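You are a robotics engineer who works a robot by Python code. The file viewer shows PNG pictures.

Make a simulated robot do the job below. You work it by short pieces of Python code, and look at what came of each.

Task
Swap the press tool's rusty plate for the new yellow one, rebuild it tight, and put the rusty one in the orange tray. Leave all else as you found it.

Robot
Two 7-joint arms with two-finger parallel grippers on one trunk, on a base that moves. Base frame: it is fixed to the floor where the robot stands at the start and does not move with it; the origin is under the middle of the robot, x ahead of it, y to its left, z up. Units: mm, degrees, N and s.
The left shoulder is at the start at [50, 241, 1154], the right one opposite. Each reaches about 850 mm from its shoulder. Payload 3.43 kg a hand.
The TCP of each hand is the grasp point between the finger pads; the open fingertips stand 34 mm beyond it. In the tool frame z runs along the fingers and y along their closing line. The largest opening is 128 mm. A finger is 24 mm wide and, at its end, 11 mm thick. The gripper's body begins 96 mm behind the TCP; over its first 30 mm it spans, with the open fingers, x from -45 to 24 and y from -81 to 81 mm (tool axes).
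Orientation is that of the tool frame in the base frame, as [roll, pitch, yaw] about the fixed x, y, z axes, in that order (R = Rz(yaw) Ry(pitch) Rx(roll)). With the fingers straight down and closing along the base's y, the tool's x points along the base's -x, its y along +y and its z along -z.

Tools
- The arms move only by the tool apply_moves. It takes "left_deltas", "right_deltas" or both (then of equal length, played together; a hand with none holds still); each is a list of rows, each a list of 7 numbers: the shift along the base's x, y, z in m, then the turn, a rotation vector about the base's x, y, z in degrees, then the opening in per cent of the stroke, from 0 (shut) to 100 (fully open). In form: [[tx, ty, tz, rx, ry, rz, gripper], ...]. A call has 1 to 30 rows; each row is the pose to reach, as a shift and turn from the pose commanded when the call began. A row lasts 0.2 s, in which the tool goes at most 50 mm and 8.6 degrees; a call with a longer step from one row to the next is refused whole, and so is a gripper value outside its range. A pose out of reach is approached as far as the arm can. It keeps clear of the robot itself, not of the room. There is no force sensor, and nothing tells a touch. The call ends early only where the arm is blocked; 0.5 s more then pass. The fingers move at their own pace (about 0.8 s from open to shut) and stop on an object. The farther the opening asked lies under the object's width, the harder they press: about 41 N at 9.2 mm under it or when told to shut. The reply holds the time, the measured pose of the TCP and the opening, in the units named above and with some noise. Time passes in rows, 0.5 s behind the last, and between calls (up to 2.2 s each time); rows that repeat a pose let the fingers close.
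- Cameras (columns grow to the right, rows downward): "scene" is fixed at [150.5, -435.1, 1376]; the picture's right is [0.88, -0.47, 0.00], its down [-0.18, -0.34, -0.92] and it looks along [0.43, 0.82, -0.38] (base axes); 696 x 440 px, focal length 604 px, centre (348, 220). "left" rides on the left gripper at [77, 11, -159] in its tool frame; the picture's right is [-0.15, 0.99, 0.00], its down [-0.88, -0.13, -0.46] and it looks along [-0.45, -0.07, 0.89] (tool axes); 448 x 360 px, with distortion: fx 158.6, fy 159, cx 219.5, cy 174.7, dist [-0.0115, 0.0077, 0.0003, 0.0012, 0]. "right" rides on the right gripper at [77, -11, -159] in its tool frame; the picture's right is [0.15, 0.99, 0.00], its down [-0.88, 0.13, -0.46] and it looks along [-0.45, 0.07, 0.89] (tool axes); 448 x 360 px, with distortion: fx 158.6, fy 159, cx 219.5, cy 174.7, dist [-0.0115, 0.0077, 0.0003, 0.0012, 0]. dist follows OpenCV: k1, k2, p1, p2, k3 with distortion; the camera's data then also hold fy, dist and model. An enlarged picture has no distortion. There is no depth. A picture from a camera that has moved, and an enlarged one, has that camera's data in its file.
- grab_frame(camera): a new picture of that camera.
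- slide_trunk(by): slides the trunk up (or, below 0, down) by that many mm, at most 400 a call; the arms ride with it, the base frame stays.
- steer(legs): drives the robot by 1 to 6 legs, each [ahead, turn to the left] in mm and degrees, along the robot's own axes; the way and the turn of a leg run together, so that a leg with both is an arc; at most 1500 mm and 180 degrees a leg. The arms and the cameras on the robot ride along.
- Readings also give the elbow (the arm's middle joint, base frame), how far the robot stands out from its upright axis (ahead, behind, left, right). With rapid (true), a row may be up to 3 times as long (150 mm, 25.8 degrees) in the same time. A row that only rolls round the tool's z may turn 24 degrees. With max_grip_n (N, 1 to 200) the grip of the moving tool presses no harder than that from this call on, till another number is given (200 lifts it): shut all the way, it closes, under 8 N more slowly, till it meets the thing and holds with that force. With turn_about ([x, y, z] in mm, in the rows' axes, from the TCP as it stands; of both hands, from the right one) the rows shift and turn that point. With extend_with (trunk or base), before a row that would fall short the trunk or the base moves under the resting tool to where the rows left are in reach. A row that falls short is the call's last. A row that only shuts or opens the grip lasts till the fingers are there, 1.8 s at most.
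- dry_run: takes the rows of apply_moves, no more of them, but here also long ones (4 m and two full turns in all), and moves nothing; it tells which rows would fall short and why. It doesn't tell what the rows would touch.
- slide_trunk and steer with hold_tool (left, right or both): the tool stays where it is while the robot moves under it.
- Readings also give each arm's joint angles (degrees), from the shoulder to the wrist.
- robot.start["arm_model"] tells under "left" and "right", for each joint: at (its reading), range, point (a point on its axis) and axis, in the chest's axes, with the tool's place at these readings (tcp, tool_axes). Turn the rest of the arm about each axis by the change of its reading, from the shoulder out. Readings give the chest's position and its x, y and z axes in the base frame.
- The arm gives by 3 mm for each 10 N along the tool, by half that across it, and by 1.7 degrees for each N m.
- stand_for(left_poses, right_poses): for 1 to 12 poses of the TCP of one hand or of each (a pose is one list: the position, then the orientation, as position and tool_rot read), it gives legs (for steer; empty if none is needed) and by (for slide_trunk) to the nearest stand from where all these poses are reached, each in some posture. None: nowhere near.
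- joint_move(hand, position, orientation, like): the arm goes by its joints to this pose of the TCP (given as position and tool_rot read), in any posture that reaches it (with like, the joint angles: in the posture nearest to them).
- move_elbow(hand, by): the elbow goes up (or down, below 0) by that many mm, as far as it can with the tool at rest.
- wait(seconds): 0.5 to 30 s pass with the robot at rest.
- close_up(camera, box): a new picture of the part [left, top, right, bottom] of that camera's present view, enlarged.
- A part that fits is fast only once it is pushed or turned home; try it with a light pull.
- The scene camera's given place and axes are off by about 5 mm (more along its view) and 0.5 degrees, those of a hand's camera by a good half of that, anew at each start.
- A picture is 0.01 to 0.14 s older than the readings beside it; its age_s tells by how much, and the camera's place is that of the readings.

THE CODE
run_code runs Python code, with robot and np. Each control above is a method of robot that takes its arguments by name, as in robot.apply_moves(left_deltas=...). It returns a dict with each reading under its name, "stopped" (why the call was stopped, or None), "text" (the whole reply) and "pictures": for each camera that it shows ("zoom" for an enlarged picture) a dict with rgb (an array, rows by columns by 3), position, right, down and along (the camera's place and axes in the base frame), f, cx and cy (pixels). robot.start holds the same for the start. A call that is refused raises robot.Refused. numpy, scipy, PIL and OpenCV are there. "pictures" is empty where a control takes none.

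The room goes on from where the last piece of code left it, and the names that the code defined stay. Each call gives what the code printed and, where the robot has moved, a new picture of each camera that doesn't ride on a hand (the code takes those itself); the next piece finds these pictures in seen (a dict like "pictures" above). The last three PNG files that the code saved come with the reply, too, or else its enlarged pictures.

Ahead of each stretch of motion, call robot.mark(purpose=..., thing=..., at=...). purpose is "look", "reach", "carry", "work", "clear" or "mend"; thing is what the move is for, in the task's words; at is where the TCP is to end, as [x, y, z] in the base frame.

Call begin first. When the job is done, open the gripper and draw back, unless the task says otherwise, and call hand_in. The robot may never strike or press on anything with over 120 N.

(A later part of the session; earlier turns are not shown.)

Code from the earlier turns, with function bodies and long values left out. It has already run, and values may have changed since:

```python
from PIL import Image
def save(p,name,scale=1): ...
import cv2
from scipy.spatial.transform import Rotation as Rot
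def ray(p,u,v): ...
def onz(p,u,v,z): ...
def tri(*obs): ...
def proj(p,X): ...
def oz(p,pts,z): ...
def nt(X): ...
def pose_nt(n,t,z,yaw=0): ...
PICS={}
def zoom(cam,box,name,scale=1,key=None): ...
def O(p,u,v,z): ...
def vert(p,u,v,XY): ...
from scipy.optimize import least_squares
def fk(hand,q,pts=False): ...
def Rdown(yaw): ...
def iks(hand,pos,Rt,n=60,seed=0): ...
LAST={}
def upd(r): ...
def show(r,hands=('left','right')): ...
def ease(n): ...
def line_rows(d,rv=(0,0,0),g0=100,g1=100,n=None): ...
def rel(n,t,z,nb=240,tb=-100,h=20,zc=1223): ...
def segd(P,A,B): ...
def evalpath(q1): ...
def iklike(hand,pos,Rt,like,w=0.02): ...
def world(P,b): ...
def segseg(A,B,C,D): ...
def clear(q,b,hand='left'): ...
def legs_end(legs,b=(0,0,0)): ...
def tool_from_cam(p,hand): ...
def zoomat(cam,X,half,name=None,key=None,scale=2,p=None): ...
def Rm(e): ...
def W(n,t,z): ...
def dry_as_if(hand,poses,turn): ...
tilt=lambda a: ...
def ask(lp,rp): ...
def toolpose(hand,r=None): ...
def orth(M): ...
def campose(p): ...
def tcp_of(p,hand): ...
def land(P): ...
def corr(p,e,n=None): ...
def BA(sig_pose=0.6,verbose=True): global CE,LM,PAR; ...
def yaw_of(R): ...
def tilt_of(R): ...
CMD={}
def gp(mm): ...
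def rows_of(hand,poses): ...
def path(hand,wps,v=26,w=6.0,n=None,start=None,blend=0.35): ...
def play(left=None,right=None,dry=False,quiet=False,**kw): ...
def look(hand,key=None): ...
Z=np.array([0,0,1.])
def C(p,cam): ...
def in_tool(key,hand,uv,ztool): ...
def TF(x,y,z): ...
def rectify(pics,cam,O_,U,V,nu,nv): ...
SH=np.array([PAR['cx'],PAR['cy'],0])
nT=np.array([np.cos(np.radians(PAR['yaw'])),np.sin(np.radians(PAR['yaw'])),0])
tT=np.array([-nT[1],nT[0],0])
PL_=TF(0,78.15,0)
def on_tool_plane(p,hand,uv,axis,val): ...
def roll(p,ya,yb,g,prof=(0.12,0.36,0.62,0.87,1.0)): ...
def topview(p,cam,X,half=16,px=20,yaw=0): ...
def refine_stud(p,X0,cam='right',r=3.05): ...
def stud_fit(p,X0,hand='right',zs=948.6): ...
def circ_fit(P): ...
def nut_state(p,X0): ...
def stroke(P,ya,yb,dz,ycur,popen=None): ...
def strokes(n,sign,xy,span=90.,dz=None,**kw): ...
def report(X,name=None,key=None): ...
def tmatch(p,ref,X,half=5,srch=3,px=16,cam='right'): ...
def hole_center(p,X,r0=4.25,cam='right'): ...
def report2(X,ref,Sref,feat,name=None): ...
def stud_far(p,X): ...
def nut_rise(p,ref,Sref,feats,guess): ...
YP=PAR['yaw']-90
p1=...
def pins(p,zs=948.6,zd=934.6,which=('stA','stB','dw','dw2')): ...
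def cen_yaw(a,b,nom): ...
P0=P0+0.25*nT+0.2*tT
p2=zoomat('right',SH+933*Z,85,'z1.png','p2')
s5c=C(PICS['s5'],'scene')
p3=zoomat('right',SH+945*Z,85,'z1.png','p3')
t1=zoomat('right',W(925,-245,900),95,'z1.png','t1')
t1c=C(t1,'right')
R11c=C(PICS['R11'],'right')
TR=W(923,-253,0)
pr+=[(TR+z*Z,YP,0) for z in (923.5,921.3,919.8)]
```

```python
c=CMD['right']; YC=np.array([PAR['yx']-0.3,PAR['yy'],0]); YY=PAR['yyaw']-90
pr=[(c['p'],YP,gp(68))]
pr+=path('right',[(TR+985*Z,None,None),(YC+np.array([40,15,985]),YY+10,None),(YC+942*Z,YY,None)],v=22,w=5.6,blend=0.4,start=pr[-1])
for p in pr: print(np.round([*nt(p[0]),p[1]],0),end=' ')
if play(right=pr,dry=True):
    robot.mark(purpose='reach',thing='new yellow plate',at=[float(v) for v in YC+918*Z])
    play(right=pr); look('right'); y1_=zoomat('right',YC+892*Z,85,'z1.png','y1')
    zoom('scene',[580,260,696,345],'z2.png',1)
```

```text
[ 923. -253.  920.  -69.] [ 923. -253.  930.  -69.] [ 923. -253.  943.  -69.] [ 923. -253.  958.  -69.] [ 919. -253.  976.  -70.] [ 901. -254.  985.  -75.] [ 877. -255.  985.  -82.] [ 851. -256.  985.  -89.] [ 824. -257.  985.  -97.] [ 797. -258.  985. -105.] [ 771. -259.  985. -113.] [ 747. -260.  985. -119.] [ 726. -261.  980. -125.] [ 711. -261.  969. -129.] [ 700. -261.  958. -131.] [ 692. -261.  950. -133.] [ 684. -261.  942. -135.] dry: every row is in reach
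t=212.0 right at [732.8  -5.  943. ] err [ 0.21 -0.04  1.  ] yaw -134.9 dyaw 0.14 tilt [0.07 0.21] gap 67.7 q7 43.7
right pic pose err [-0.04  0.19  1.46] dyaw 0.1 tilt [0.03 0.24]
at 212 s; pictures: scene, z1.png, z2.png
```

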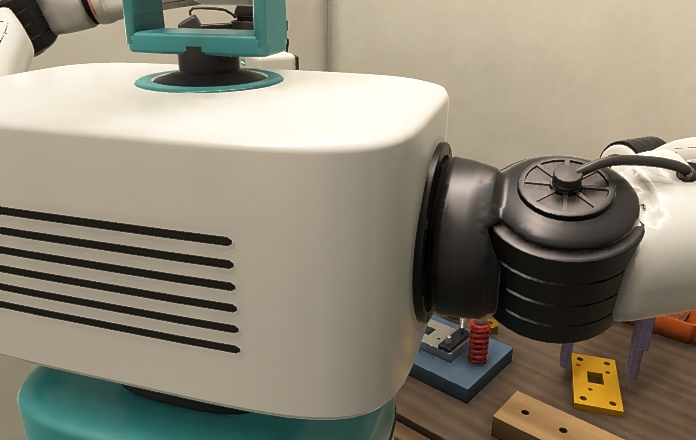

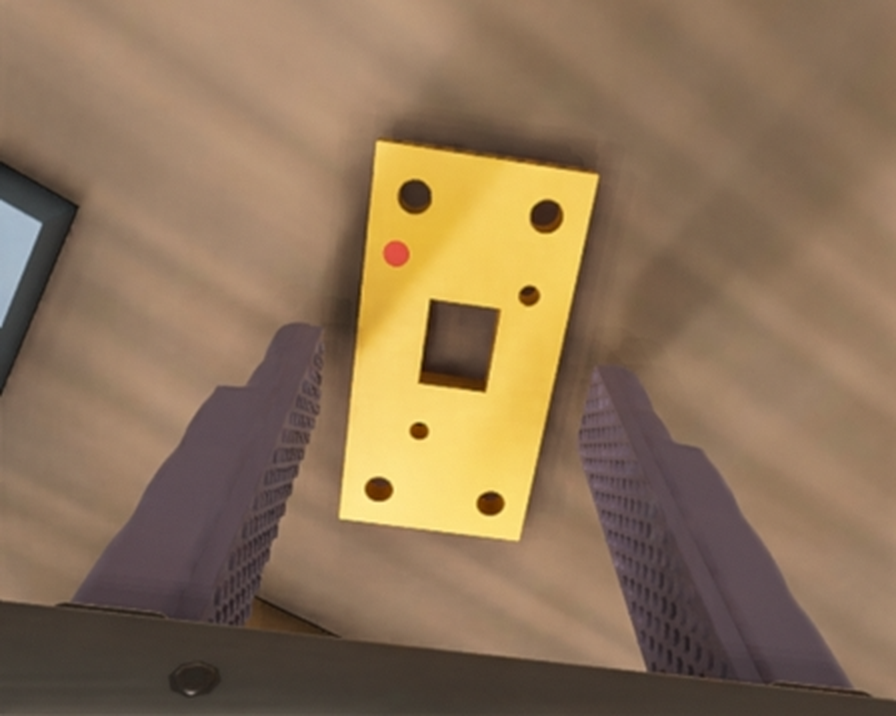

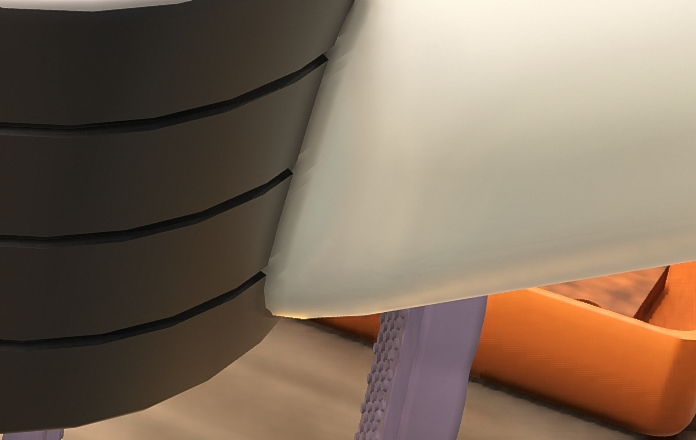

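```python
def toolcam(p,hand):
    q=C(p,hand); T,R=tcp_of(p,hand); q=dict(q); q['position']=R.T@(q['position']-T)
    for k in ('right','down','along'): q[k]=R.T@q[k]
    return q
def rect_pts(hx,hy,step=2.,m=2.,c=(0,0)):
    P=[];N=[]
    for s in (-1,1):
        for v in np.arange(-hy+m,hy-m+.01,step): P.append((c[0]+s*hx,c[1]+v)); N.append((s,0))
        for u in np.arange(-hx+m,hx-m+.01,step): P.append((c[0]+u,c[1]+s*hy)); N.append((0,s))
    return P,N
def circ_pts(c,r,n=20):
    a=np.arange(n)*2*np.pi/n; return [(c[0]+r*np.cos(t),c[1]+r*np.sin(t)) for t in a],[(np.cos(t),np.sin(t)) for t in a]
def edge_fit(p,hand,model,x0,free=(0,1,2,5),iters=(1.6,0.9,0.5,0.5),draw=None,q=None):
    q=q or toolcam(p,hand); im=cv2.GaussianBlur(p['rgb'].astype(np.float32),(0,0),0.6)
    P=np.array([m for M in model for m in M[0]],float); N=np.array([m for M in model for m in M[1]],float)
    if P.shape[1]==2: P=np.c_[P,np.zeros(len(P))]
    N=np.c_[N,np.zeros(len(N))]; x=np.array(x0,float); free=list(free)
    tf=lambda x,P: Rot.from_rotvec(x[3:],degrees=True).apply(P)+x[:3]
    for rng in iters:
        ss=np.linspace(-rng-.2,rng+.2,41); U=np.stack([proj(q,tf(x,P+N*s)) for s in ss],1).astype(np.float32)-0.5
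        V=cv2.remap(im,U[...,0],U[...,1],cv2.INTER_CUBIC); Gd=np.linalg.norm(np.gradient(V,axis=1),axis=2)/(ss[1]-ss[0])
        k=np.argmax(Gd,1); ok=(k>1)&(k<39)&(Gd.max(1)>12); uv=U[np.arange(len(P)),k]+0.5
        nn=U[:,-1]-U[:,0]; tt=proj(q,tf(x,P+np.cross([0,0,1],N)*.5))-proj(q,tf(x,P)); nn=np.c_[-tt[:,1],tt[:,0]]; nn/=np.linalg.norm(nn,axis=1)[:,None]
        def f(v):
            y=x.copy(); y[free]=v; return ((proj(q,tf(y,P))-uv)*nn).sum(1)[ok]
        s=least_squares(f,x[free],loss='cauchy',f_scale=0.3); x[free]=s.x
    if draw:
        I=cv2.resize(p['rgb'],None,fx=2,fy=2,interpolation=cv2.INTER_CUBIC)
        for u,o in zip(2*proj(q,tf(x,P)),ok): cv2.circle(I,(int(u[0]),int(u[1])),1,(0,255,0) if o else (255,0,255),-1)
        Image.fromarray(I).save(draw)
    return x,round(float(np.median(np.abs(s.fun))),2),int(ok.sum())
PLATE=[rect_pts(55.05,27.9)]+[circ_pts((a*43.08,b*17),4.45) for a in (-1,1) for b in (-1,1)]
print('rusty seated',edge_fit(p2,'right',PLATE,[0,0,26,0,0,0]))
print('rusty lifted',edge_fit(p3,'right',PLATE,[0,0,26,0,0,0]),edge_fit(p3,'right',PLATE,[0,0,26,0,0,0],free=range(6)))
print('rusty hover',edge_fit(p1,'right',PLATE,[0,0,48,0,0,0]))
yf=edge_fit(y1_,'right',PLATE,[0,0,51,0,0,0],draw='z1.png'); print('yellow',yf)
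```

```text
rusty seated (array([ 0.07,  0.03, 25.28,  0.  ,  0.  ,  0.25]), 0.28, 203)
rusty lifted (array([ 0.09,  0.01, 25.45,  0.  ,  0.  ,  0.11]), 0.31, 234) (array([ 0.2 ,  0.02, 24.81,  0.06,  0.67,  0.16]), 0.26, 231)
rusty hover (array([ 0.14,  0.33, 47.97,  0.  ,  0.  ,  0.09]), 0.3, 200)
yellow (array([-0.09,  0.59, 52.08,  0.  ,  0.  ,  0.09]), 0.3, 238)
at 212 s; pictures: z1.png
```

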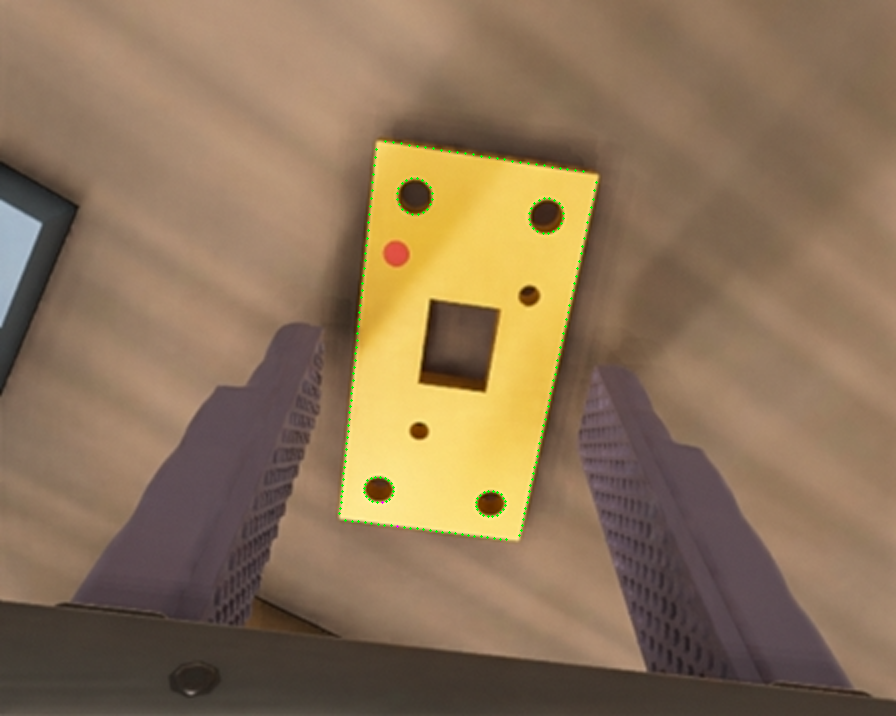

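```python
c=CMD['right']; Rt=Rdown(c['yaw']); Y0=c['p']+Rt@np.array([-0.15,0.55,26.5])
pr=path('right',[(Y0,None,gp(64))],v=9); pr+=[(Y0,YY,0)]
play(right=pr); y2=zoomat('right',YC+892*Z,85,None,'y2'); f=edge_fit(y2,'right',PLATE,[0,0,26,0,0,0]); print(f)
if abs(LAST['right_finger_gap']-55.8)<1.5:
    pr=path('right',[(Y0+50*Z,None,None),(TF(100,-120,998),YY+28,None),(TF(85,-5,998),YP-2,None),(P0+36*Z,YP,None)],v=22,w=5.6,blend=0.45)
    for p in pr: print(np.round([(p[0]-SH)@nT,(p[0]-SH)@tT,p[0][2],p[1]-YP],1),end=' ')
    if play(right=pr,dry=True):
        robot.mark(purpose='carry',thing='new yellow plate, onto the die',at=[float(v) for v in P0])
        play(right=pr); look('right'); y3=zoomat('right',SH+945*Z,85,'z1.png','y3')
        print(edge_fit(y3,'right',PLATE,[0,0,26,0,0,0]),edge_fit(y3,'right',PLATE,[0,0,26,0,0,0],free=range(6)))
```

```text
t=213.9 right at [733.9  -4.8 917.1] err [1.03 0.65 1.6 ] yaw -134.9 dyaw 0.24 tilt [-0.21  0.21] gap 55.6 q7 43.9
(array([-0.06,  0.07, 25.69,  0.  ,  0.  ,  0.23]), 0.34, 238)
[  79.  -207.5  926.5  -66. ] [  79.  -207.5  938.9  -66. ] [  79.4 -206.2  953.8  -65.6] [  81.7 -196.2  968.6  -62.4] [  86.  -178.4  976.3  -56.7] [  91.  -157.5  984.   -50. ] [  95.  -134.1  991.2  -42.6] [  96.6 -108.9  996.1  -34.6] [ 95.1 -82.9 997.9 -26.4] [ 91.8 -57.4 998.  -18.4] [ 88.5 -33.5 998.  -10.9] [ 77.2 -12.9 997.6  -4.4] [ 57.   -4.  996.9  -1.6] [ 38.5  -2.2 996.1  -0.9] [ 23.6  -1.2 995.5  -0.5] [ 11.2  -0.5 995.   -0.3] [  0.3   0.2 994.6   0. ] dry: every row is in reach
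t=217.9 right at [586.5 160.4 995.8] err [1.85 0.4  1.2 ] yaw -68.9 dyaw 0.32 tilt [-0.19 -0.07] gap 55.6 q7 7.5
right pic pose err [-0.79 -0.67  1.29] dyaw 0.3 tilt [-0.17 -0.13]
(array([-0.16,  0.06, 25.99,  0.  ,  0.  ,  0.24]), 0.35, 233) (array([ 0.04,  0.  , 25.1 , -0.22,  0.89,  0.24]), 0.29, 234)
at 218 s; pictures: scene, z1.png
```

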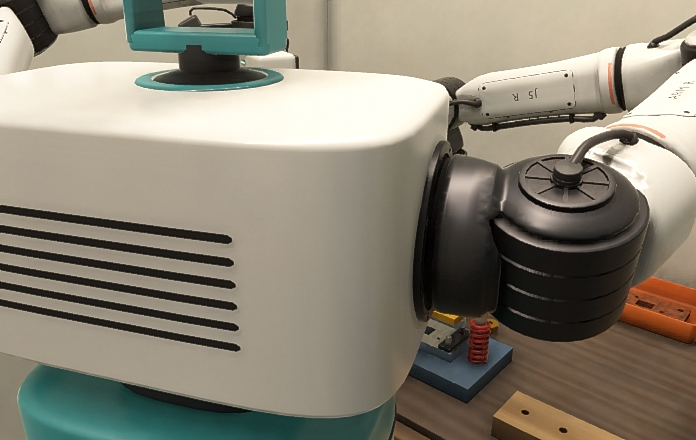

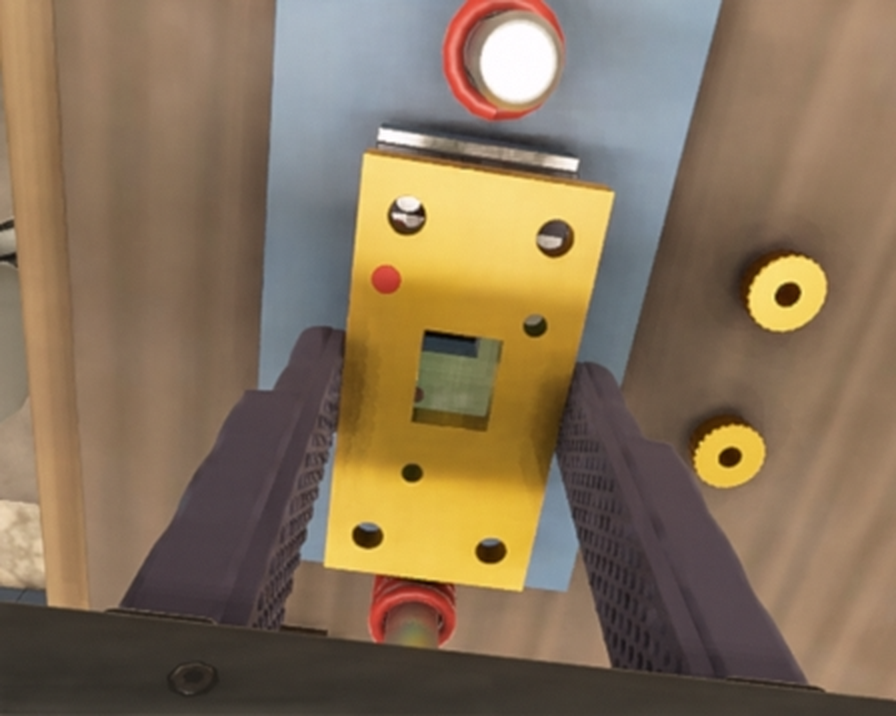

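```python
def withz(M,z): return [(*p,z) for p in M[0]],M[1]
def line_pts(a,b,nrm,n): return [tuple(np.array(a)+(np.array(b)-np.array(a))*s) for s in np.linspace(0,1,n)],[nrm]*n
BASEM=[line_pts((0,-59.65,0),(95,-59.65,0),(0,-1),30),line_pts((0,59.65,0),(95,59.65,0),(0,1),30),withz(circ_pts((78.15,0),6.3,40),-99),line_pts((55,-25,-14),(55,25,-14),(1,0),20),line_pts((-99.9,43,0),(-99.9,57,0),(-1,0),12)]
for k,p,z in (('p2',p2,56),('p1',p1,78),('p3',p3,91.5),('y3',y3,92.3)):
    f=edge_fit(p,'right',BASEM,[0,0,z,0,0,0],iters=(1.2,0.8,0.5,0.5),draw='z1.png'); q=toolcam(p,'right')
    print(k,f)
    T,R=tcp_of(p,'right'); S,dia=refine_stud(p,np.r_[PL_[:2],1002.2]) if False else (None,None)
```

```text
p2 (array([-0.56,  0.17, 53.93,  0.  ,  0.  , -0.06]), 0.32, 106)
p1 (array([-0.21,  0.53, 76.53,  0.  ,  0.  , -0.23]), 0.41, 124)
p3 (array([-0.35,  0.05, 90.27,  0.  ,  0.  , -0.31]), 0.53, 116)
y3 (array([-0.15, -0.38, 91.21,  0.  ,  0.  ,  0.06]), 0.44, 123)
at 218 s; pictures: z1.png
```

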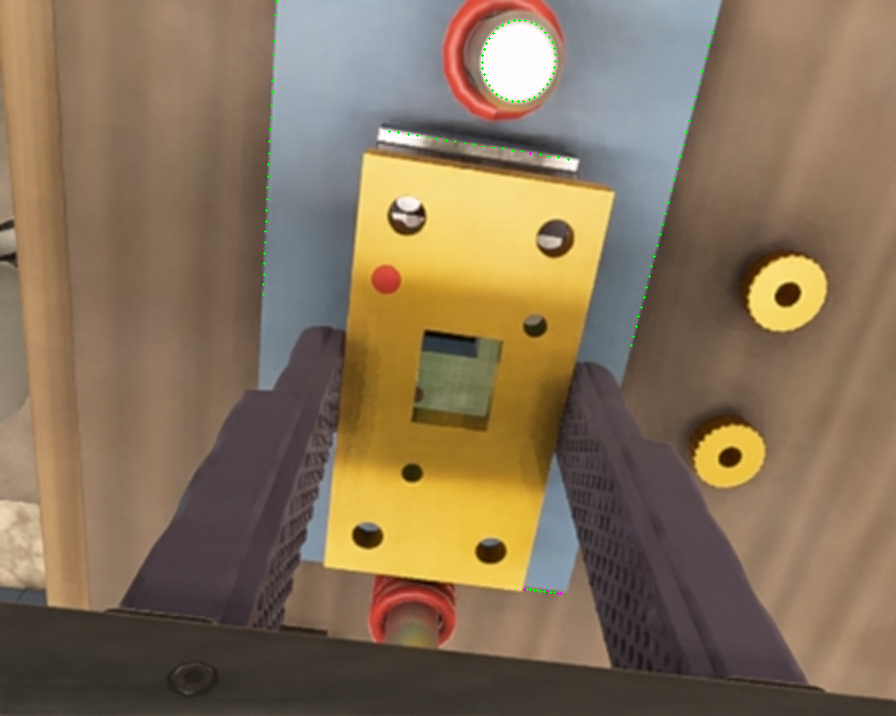

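```python
P1=P0+Rdown(YP)@np.array([0.45,-0.4,0])
pr=[(P1+z*Z,YP,0) for z in (33,29,26,23.5,21,18.5)]
play(right=pr); look('right'); y4=zoomat('right',SH+945*Z,85,'z1.png','y4')
print(edge_fit(y4,'right',PLATE,[0,0,26,0,0,0],free=range(6)),edge_fit(y4,'right',BASEM,[0,0,73,0,0,0]))
```

```text
t=219.3 right at [584.3 160.8 977.5] err [0.18 0.52 0.4 ] yaw -68.9 dyaw 0.32 tilt [-0.28 -0.11] gap 55.6 q7 8.2
right pic pose err [-0.08 -0.16  0.93] dyaw 0.21 tilt [-0.19 -0.16]
(array([ 0.01,  0.01, 25.07, -0.07,  0.92,  0.26]), 0.24, 233) (array([-0.25,  0.55, 73.46,  0.  ,  0.  ,  0.09]), 0.34, 113)
at 219 s; pictures: scene, z1.png
```

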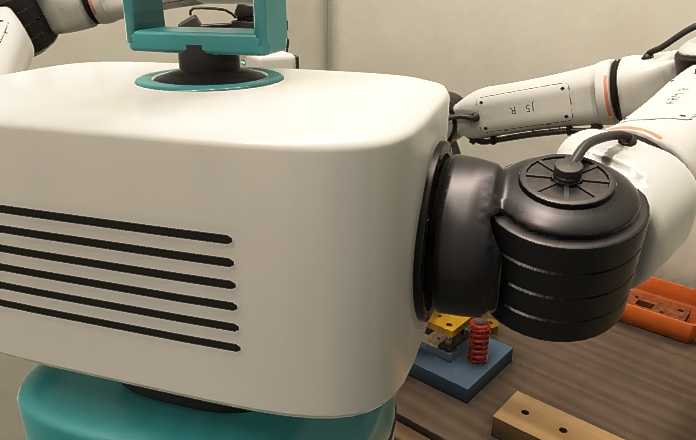

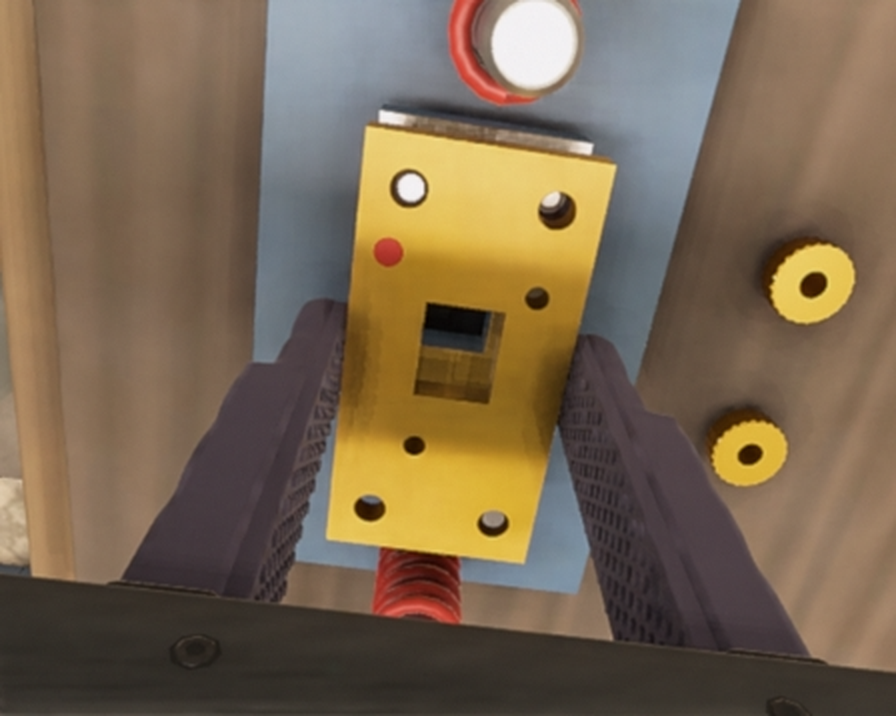

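```python
P1=P1+Rdown(YP)@np.array([0,0.25,0])
pr=[(P1+z*Z,YP,0) for z in (15,12,9.5,6.5,3.5,1,-1,-2.5)]
play(right=pr); look('right'); y5=zoomat('right',SH+933*Z,85,'z1.png','y5')
print(edge_fit(y5,'right',PLATE,[0,0,26,0,0,0]),edge_fit(y5,'right',BASEM,[0,0,54,0,0,0]))
sd2=zoom('scene',[420,300,516,372],'z2.png',2,'sd2')
```

```text
t=221.1 right at [584.2 159.8 968.3] err [-0.15 -0.57 12.2 ] yaw -68.9 dyaw 0.42 tilt [-0.02 -0.22] gap 55.6 q7 8.3
right pic pose err [-0.25  0.28 12.7 ] dyaw 0.32 tilt [-0.03 -0.24]
(array([-0.15,  0.06, 25.78,  0.  ,  0.  ,  0.24]), 0.28, 230) (array([-0.47,  0.33, 64.68,  0.  ,  0.  ,  0.2 ]), 0.3, 121)
at 221 s; pictures: scene, z1.png, z2.png
```

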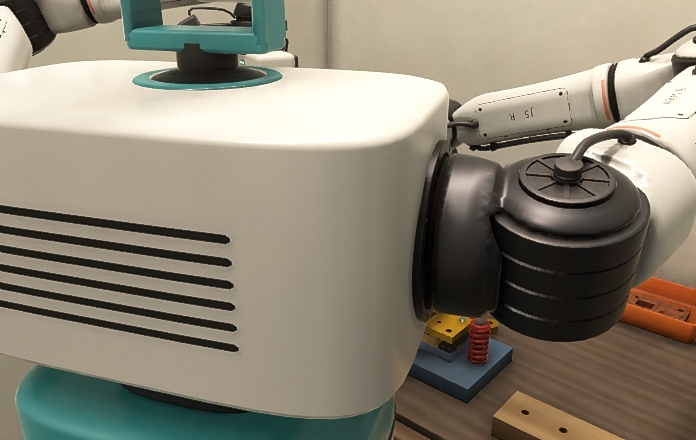

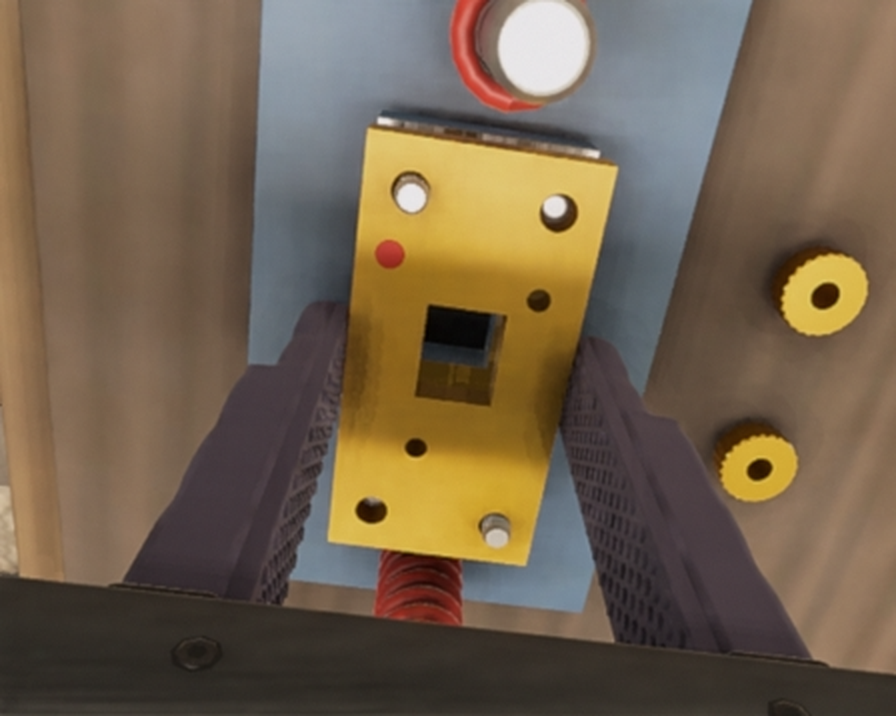

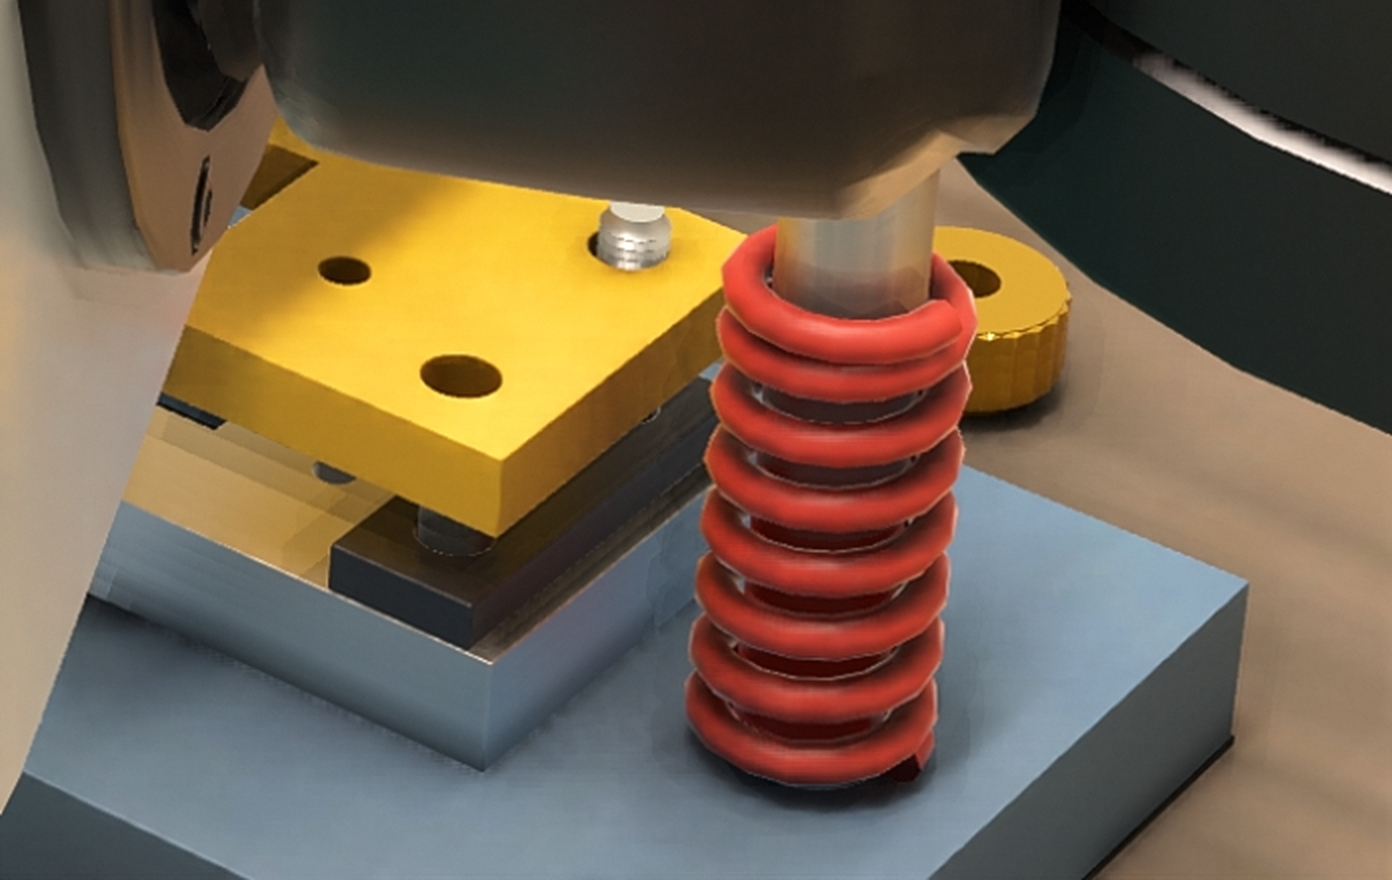

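```python
h1=zoomat('right',TF(0,43,940),38,'z1.png','h1'); h2=zoomat('right',TF(0,-43,940),38,'z2.png','h2')
sd3=zoom('scene',[440,320,480,345.3],'z3.png',2)
T,R=tcp_of(h1,'right')
for p,ks in ((h1,('stA','dw2')),(h2,('stB',))):
    for k in ks:
        S,dia=refine_stud(p,np.r_[LM[k][:2],948.6 if k[0]=='s' else 934.6]); print(k,R.T@(S-T),dia)
f=edge_fit(y5,'right',PLATE,[0,0,26,0,0,0],free=range(6)); print(f)
```

```text
stA [ 42.6  -16.38  20.05] 5.983801744885867
dw2 [42.61 17.45 34.18] 4.964307319562774
stB [-43.5   17.25  20.35] 5.966754980300559
(array([ 0.05,  0.04, 24.95, -0.26,  0.87,  0.27]), 0.23, 231)
at 221 s; pictures: z1.png, z2.png, z3.png
```

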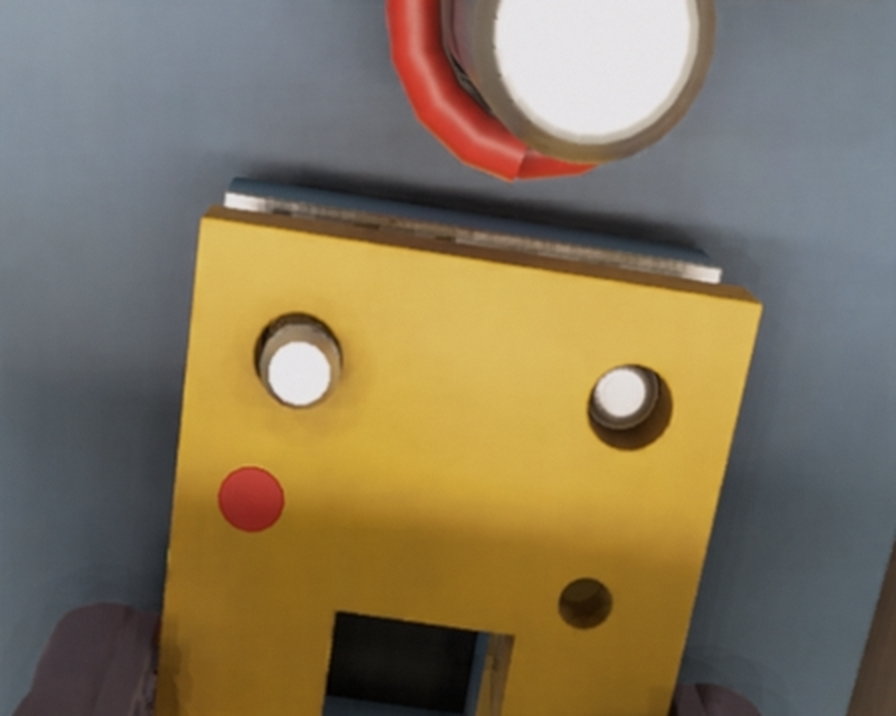

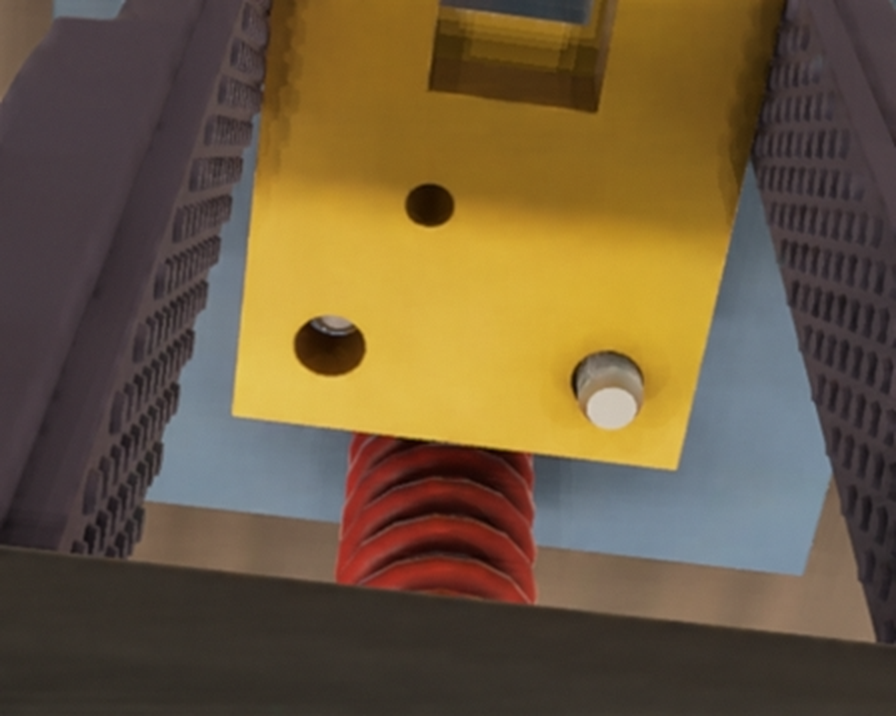

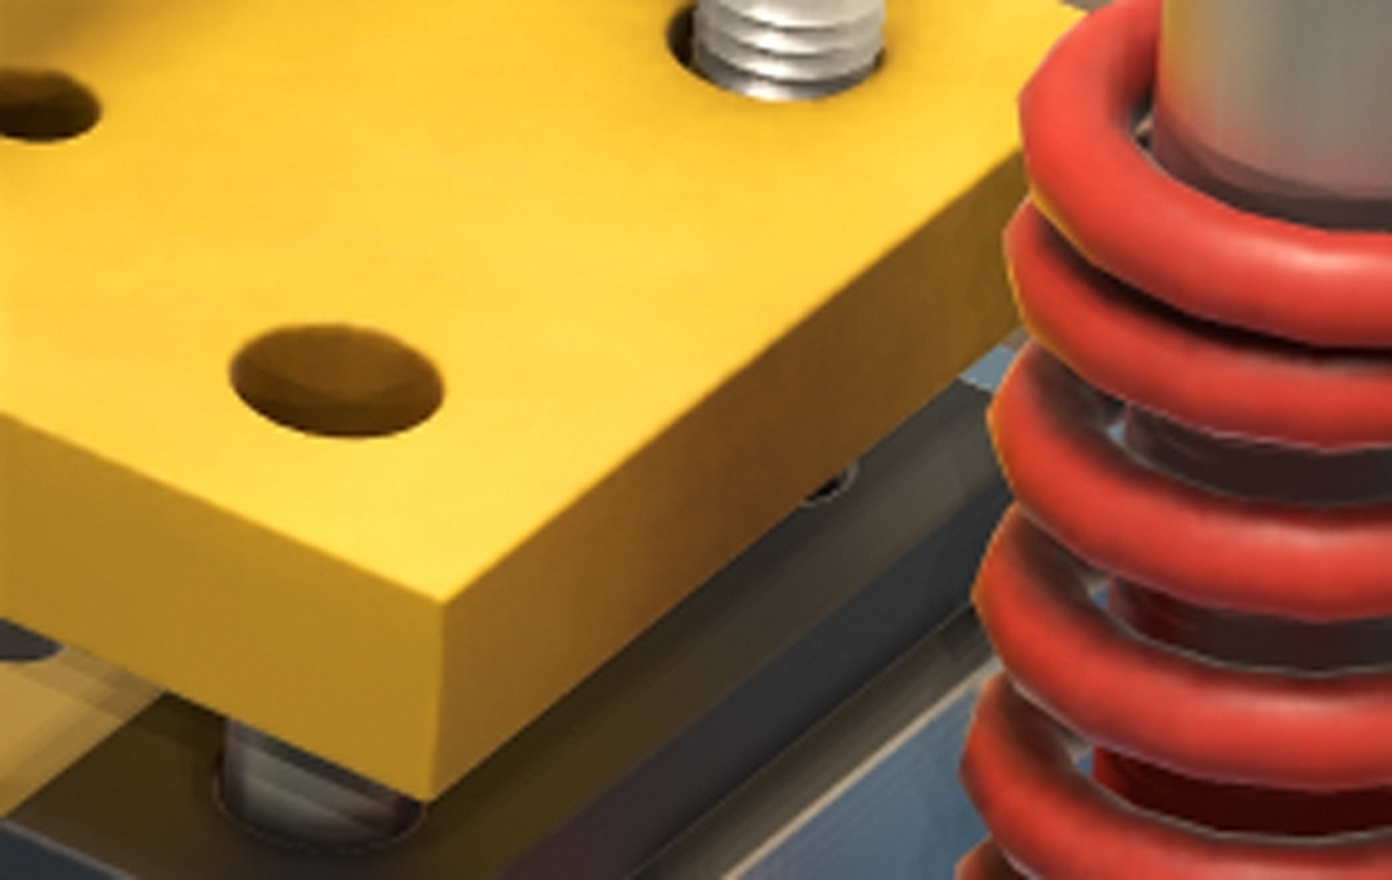

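```python
robot.mark(purpose='mend',thing='new yellow plate, onto the dowels',at=[float(v) for v in P0])
P2=P1+Rdown(YP)@np.array([-0.6,0.45,0])
pr=[(P1+5*Z,YP,0),(P1+11*Z,YP,0),(P2+11.5*Z,YP,0),(P2+11*Z,YP,0),(P2+9.5*Z,YP,0),(P2+8*Z,YP,0),(P2+6.5*Z,YP,0)]
play(right=pr); look('right')
def pinsnow():
    p=zoomat('right',TF(0,0,940),62,'z1.png'); T,R=tcp_of(p,'right'); o={}
    for k in ('stA','stB'):
        S,dia=refine_stud(p,np.r_[LM[k][:2],948.6]); o[k]=R.T@(S-T)
    print('studs',o,cen_yaw(o['stA'],o['stB'],(86.2,-34)))
    p=zoomat('right',SH+933*Z,85); print('plate',edge_fit(p,'right',PLATE,[0,0,26,0,0,0]),'base',edge_fit(p,'right',BASEM,[0,0,T[2]-904.2,0,0,0]))
pinsnow(); sd2=zoom('scene',[420,300,516,372],'z2.png',2)
```

```text
t=222.7 right at [585.3 159.  969. ] err [ 0.31 -0.97  3.9 ] yaw -68.9 dyaw 0.42 tilt [-0.22  0.02] gap 55.6 q7 8.2
right pic pose err [-1.07 -0.26  4.45] dyaw 0.26 tilt [-0.13  0.02]
studs {'stA': array([ 42.45, -17.31,  20.88]), 'stB': array([-43.82,  16.47,  21.02])} (array([-0.69, -0.42]), np.float64(0.14465120439982115), np.float64(92.6475682317219))
plate (array([-0.14,  0.03, 25.79,  0.  ,  0.  ,  0.26]), 0.33, 231) base (array([-0.46, -0.36, 64.55,  0.  ,  0.  ,  0.19]), 0.37, 118)
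at 223 s; pictures: scene, z1.png, z2.png
```

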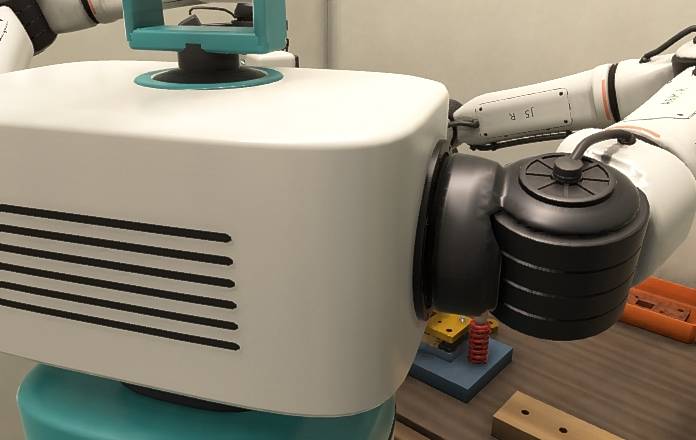

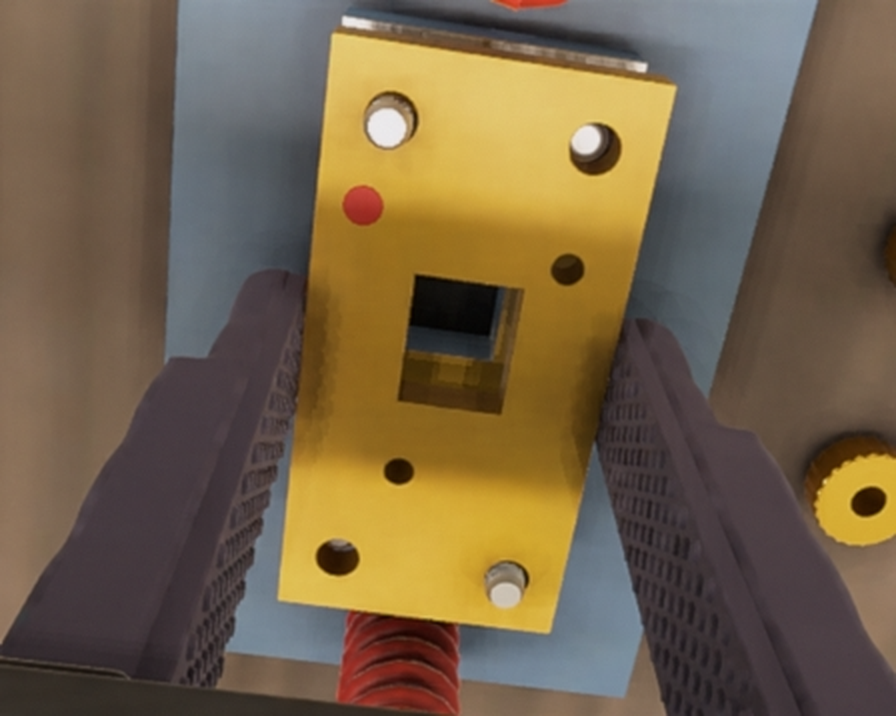

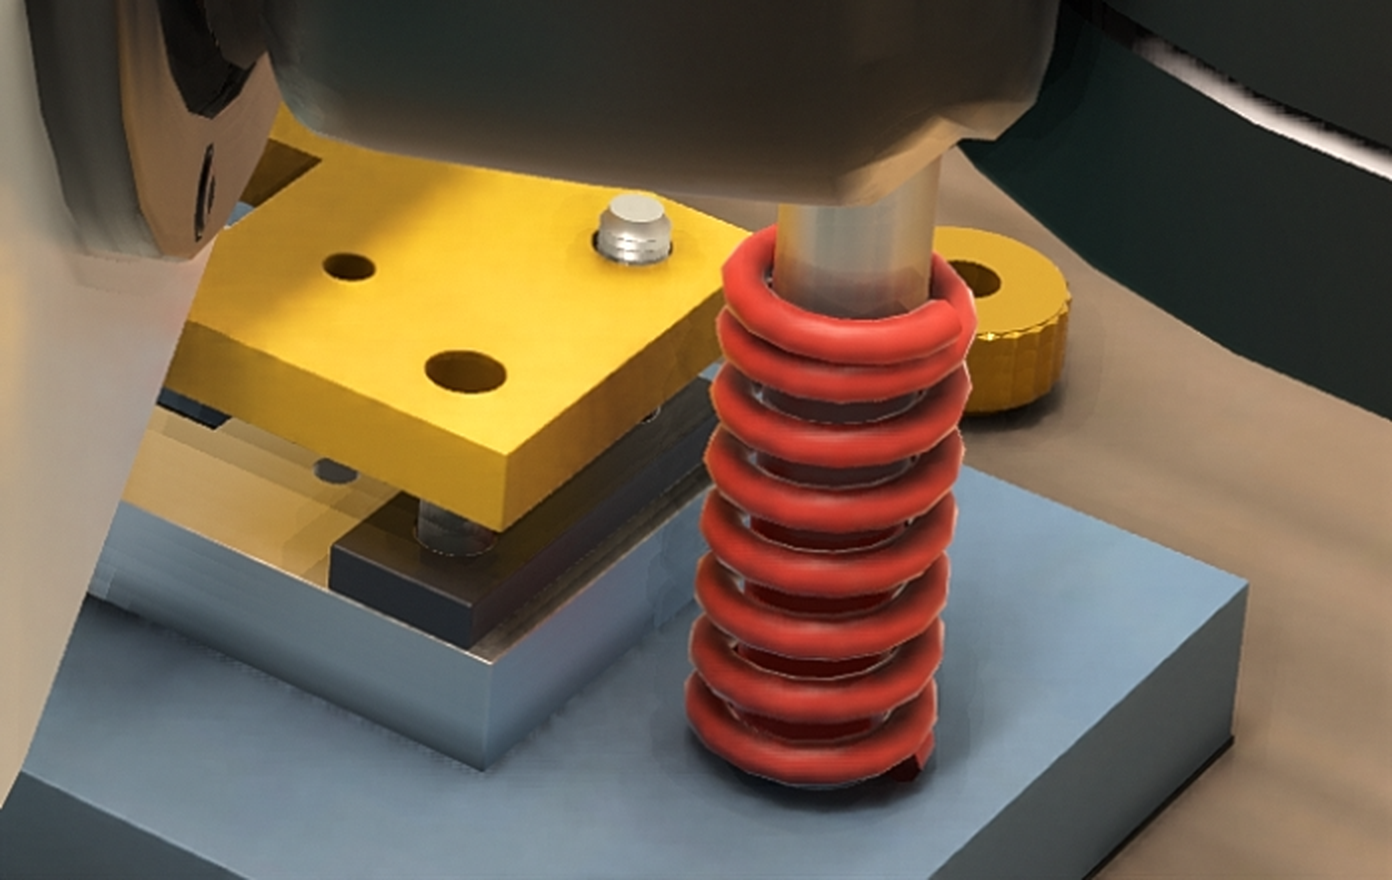

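```python
P3=P2+Rdown(YP)@np.array([-0.45,-0.3,0])
play(right=[(P2+10.5*Z,YP,0),(P3+12*Z,YP,0),(P3+11.3*Z,YP,0)])
def rel_now(draw='z1.png'):
    out={}
    for k,y in (('stA',43),('stB',-43)):
        p=zoomat('right',TF(0,y,942),38,draw if k=='stA' else 'z2.png'); q=toolcam(p,'right'); T,R=tcp_of(p,'right'); s=np.sign(y)
        out[k]=(p,q,s)
    pw=zoomat('right',SH+933*Z,85); fb=edge_fit(pw,'right',BASEM,[0,0,tcp_of(pw,'right')[0][2]-904.2,0,0,0])[0]; zst=fb[2]-44.3
    fp=edge_fit(pw,'right',PLATE,[0,0,26,0,0,0],free=range(6))[0]
    for k,(p,q,s) in out.items():
        st=edge_fit(p,'right',[circ_pts((0,0),3.0,40)],[43.1*s,-17*s,zst,0,0,0],free=(0,1),iters=(1.0,0.6,0.3))[0]
        hz=(Rot.from_rotvec(fp[3:],degrees=True).apply([43.1*s,-17*s,0])+fp[:3])
        print(k,'stud-hole',(st-np.r_[hz,0,0,0])[:2],'stud',st[:3],'hole',hz)
    print('base',fb,'plate',fp)
rel_now(); sd2=zoom('scene',[440,315,488,345.3],'z3.png',2)
```

```text
t=223.4 right at [584.8 161.  970.1] err [-0.07  1.56  0.2 ] yaw -68.9 dyaw 0.42 tilt [-0.22  0.02] gap 55.6 q7 8.1
stA stud-hole [-0.53 -0.44] stud [ 42.69 -17.29  22.29] hole [ 43.23 -16.85  24.61]
stB stud-hole [-0.14 -0.34] stud [-43.27  16.42  22.29] hole [-43.13  16.75  25.46]
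base [-0.02 -0.21 66.59  0.    0.   -0.  ] plate [ 0.05 -0.05 25.04 -0.62  0.81  0.27]
at 223 s; pictures: scene, z1.png, z2.png, z3.png
```

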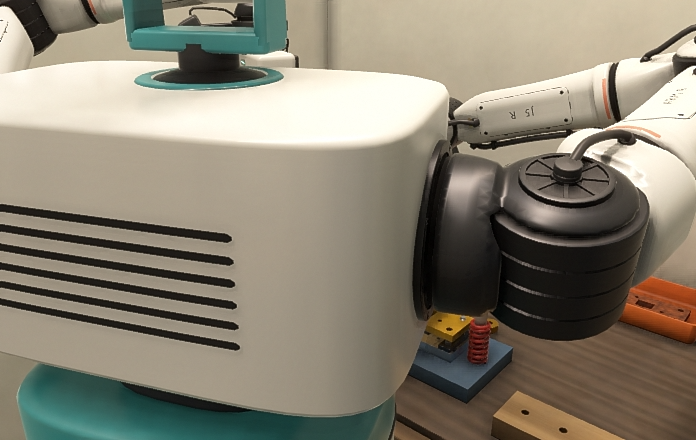

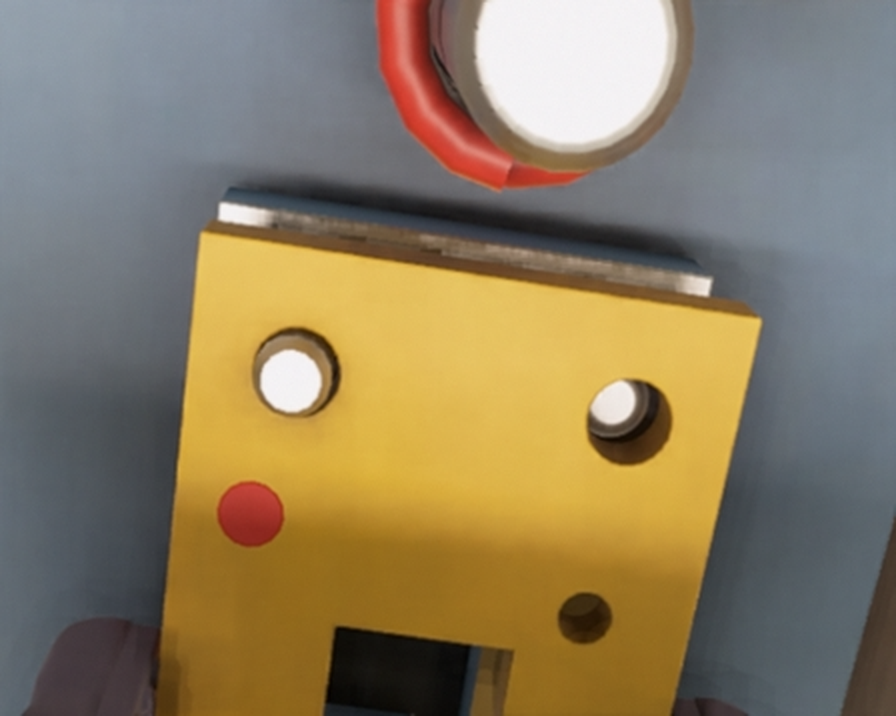

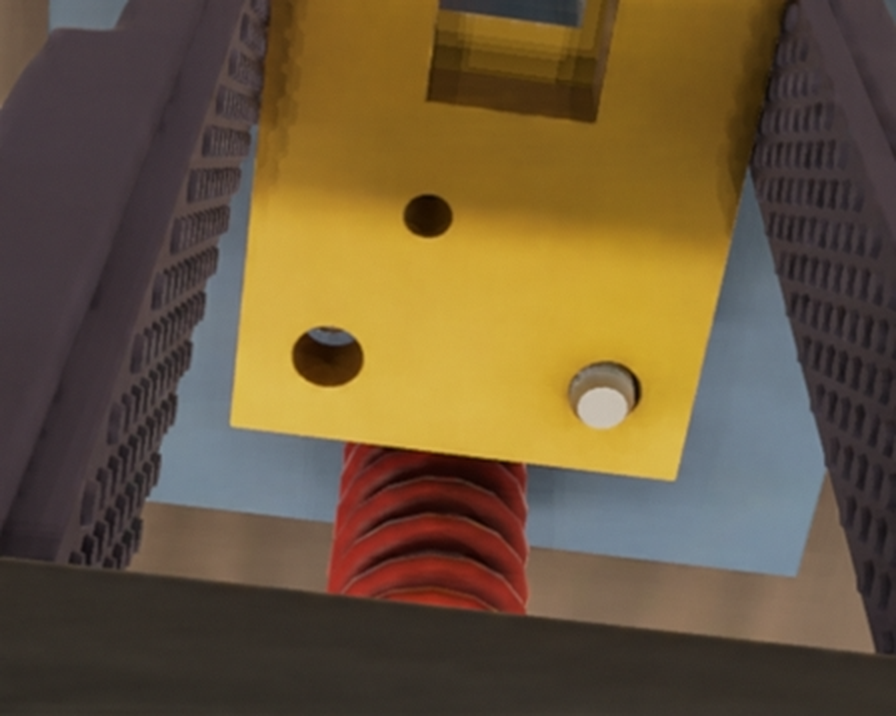

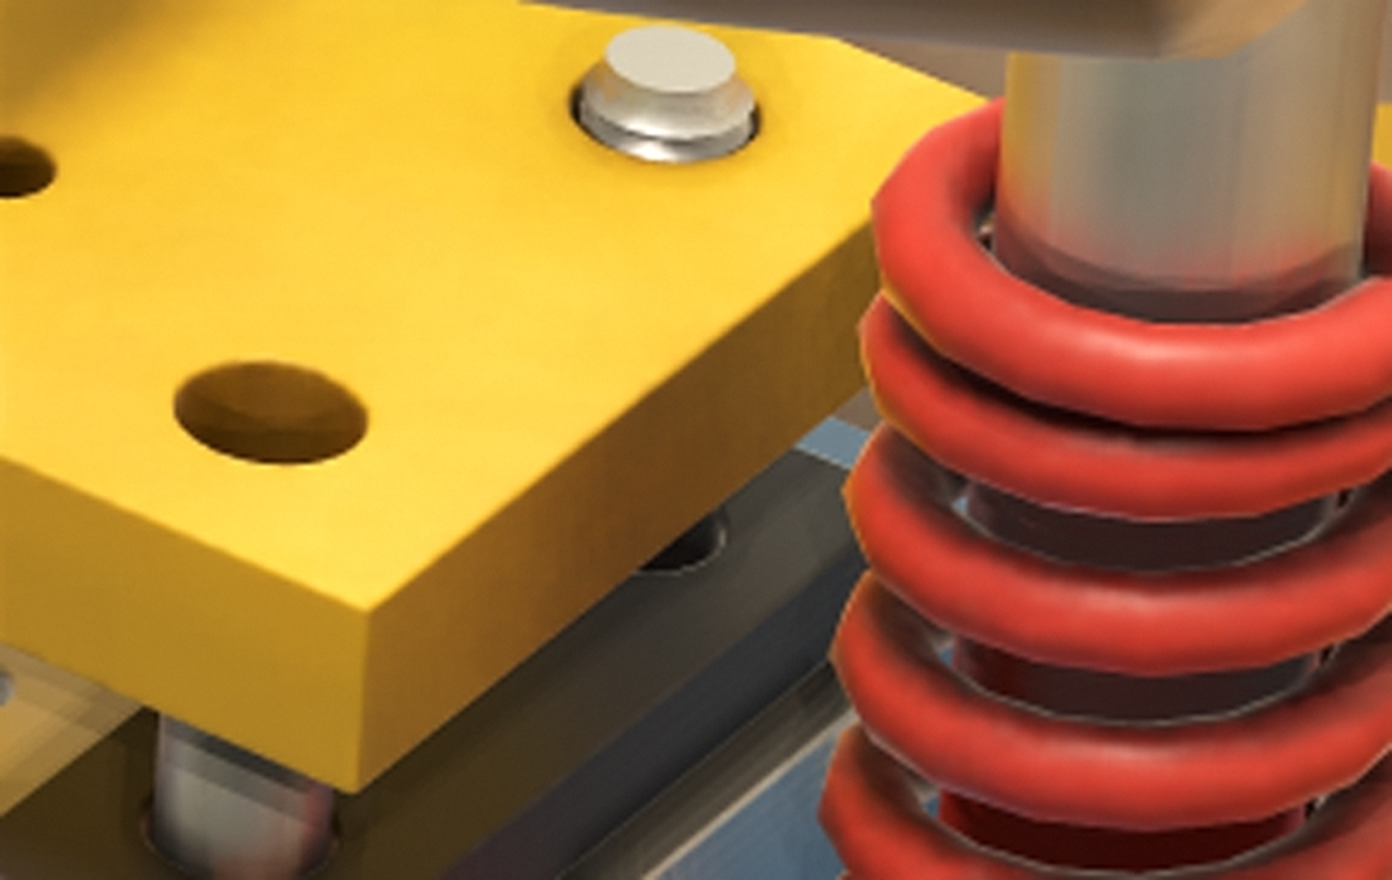

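```python
P3=P3+Rdown(YP)@np.array([-0.45,-0.4,0])
play(right=[(P3+11.0*Z,YP,0),(P3+10.6*Z,YP,0)]); rel_now(); sd2=zoom('scene',[440,315,488,345.3],'z3.png',1)
```

```text
t=223.9 right at [584.  159.8 970.5] err [-0.66  0.92  1.3 ] yaw -68.9 dyaw 0.42 tilt [-0.13  0.06] gap 55.6 q7 8.3
stA stud-hole [0.07 0.12] stud [ 43.26 -16.72  21.69] hole [ 43.18 -16.84  24.86]
stB stud-hole [0.32 0.08] stud [-42.83  16.91  21.69] hole [-43.14  16.83  25.58]
base [ 0.28  0.27 65.99  0.    0.    0.09] plate [ 0.02 -0.   25.22 -0.48  0.67  0.22]
at 224 s; pictures: scene, z1.png, z2.png, z3.png
```

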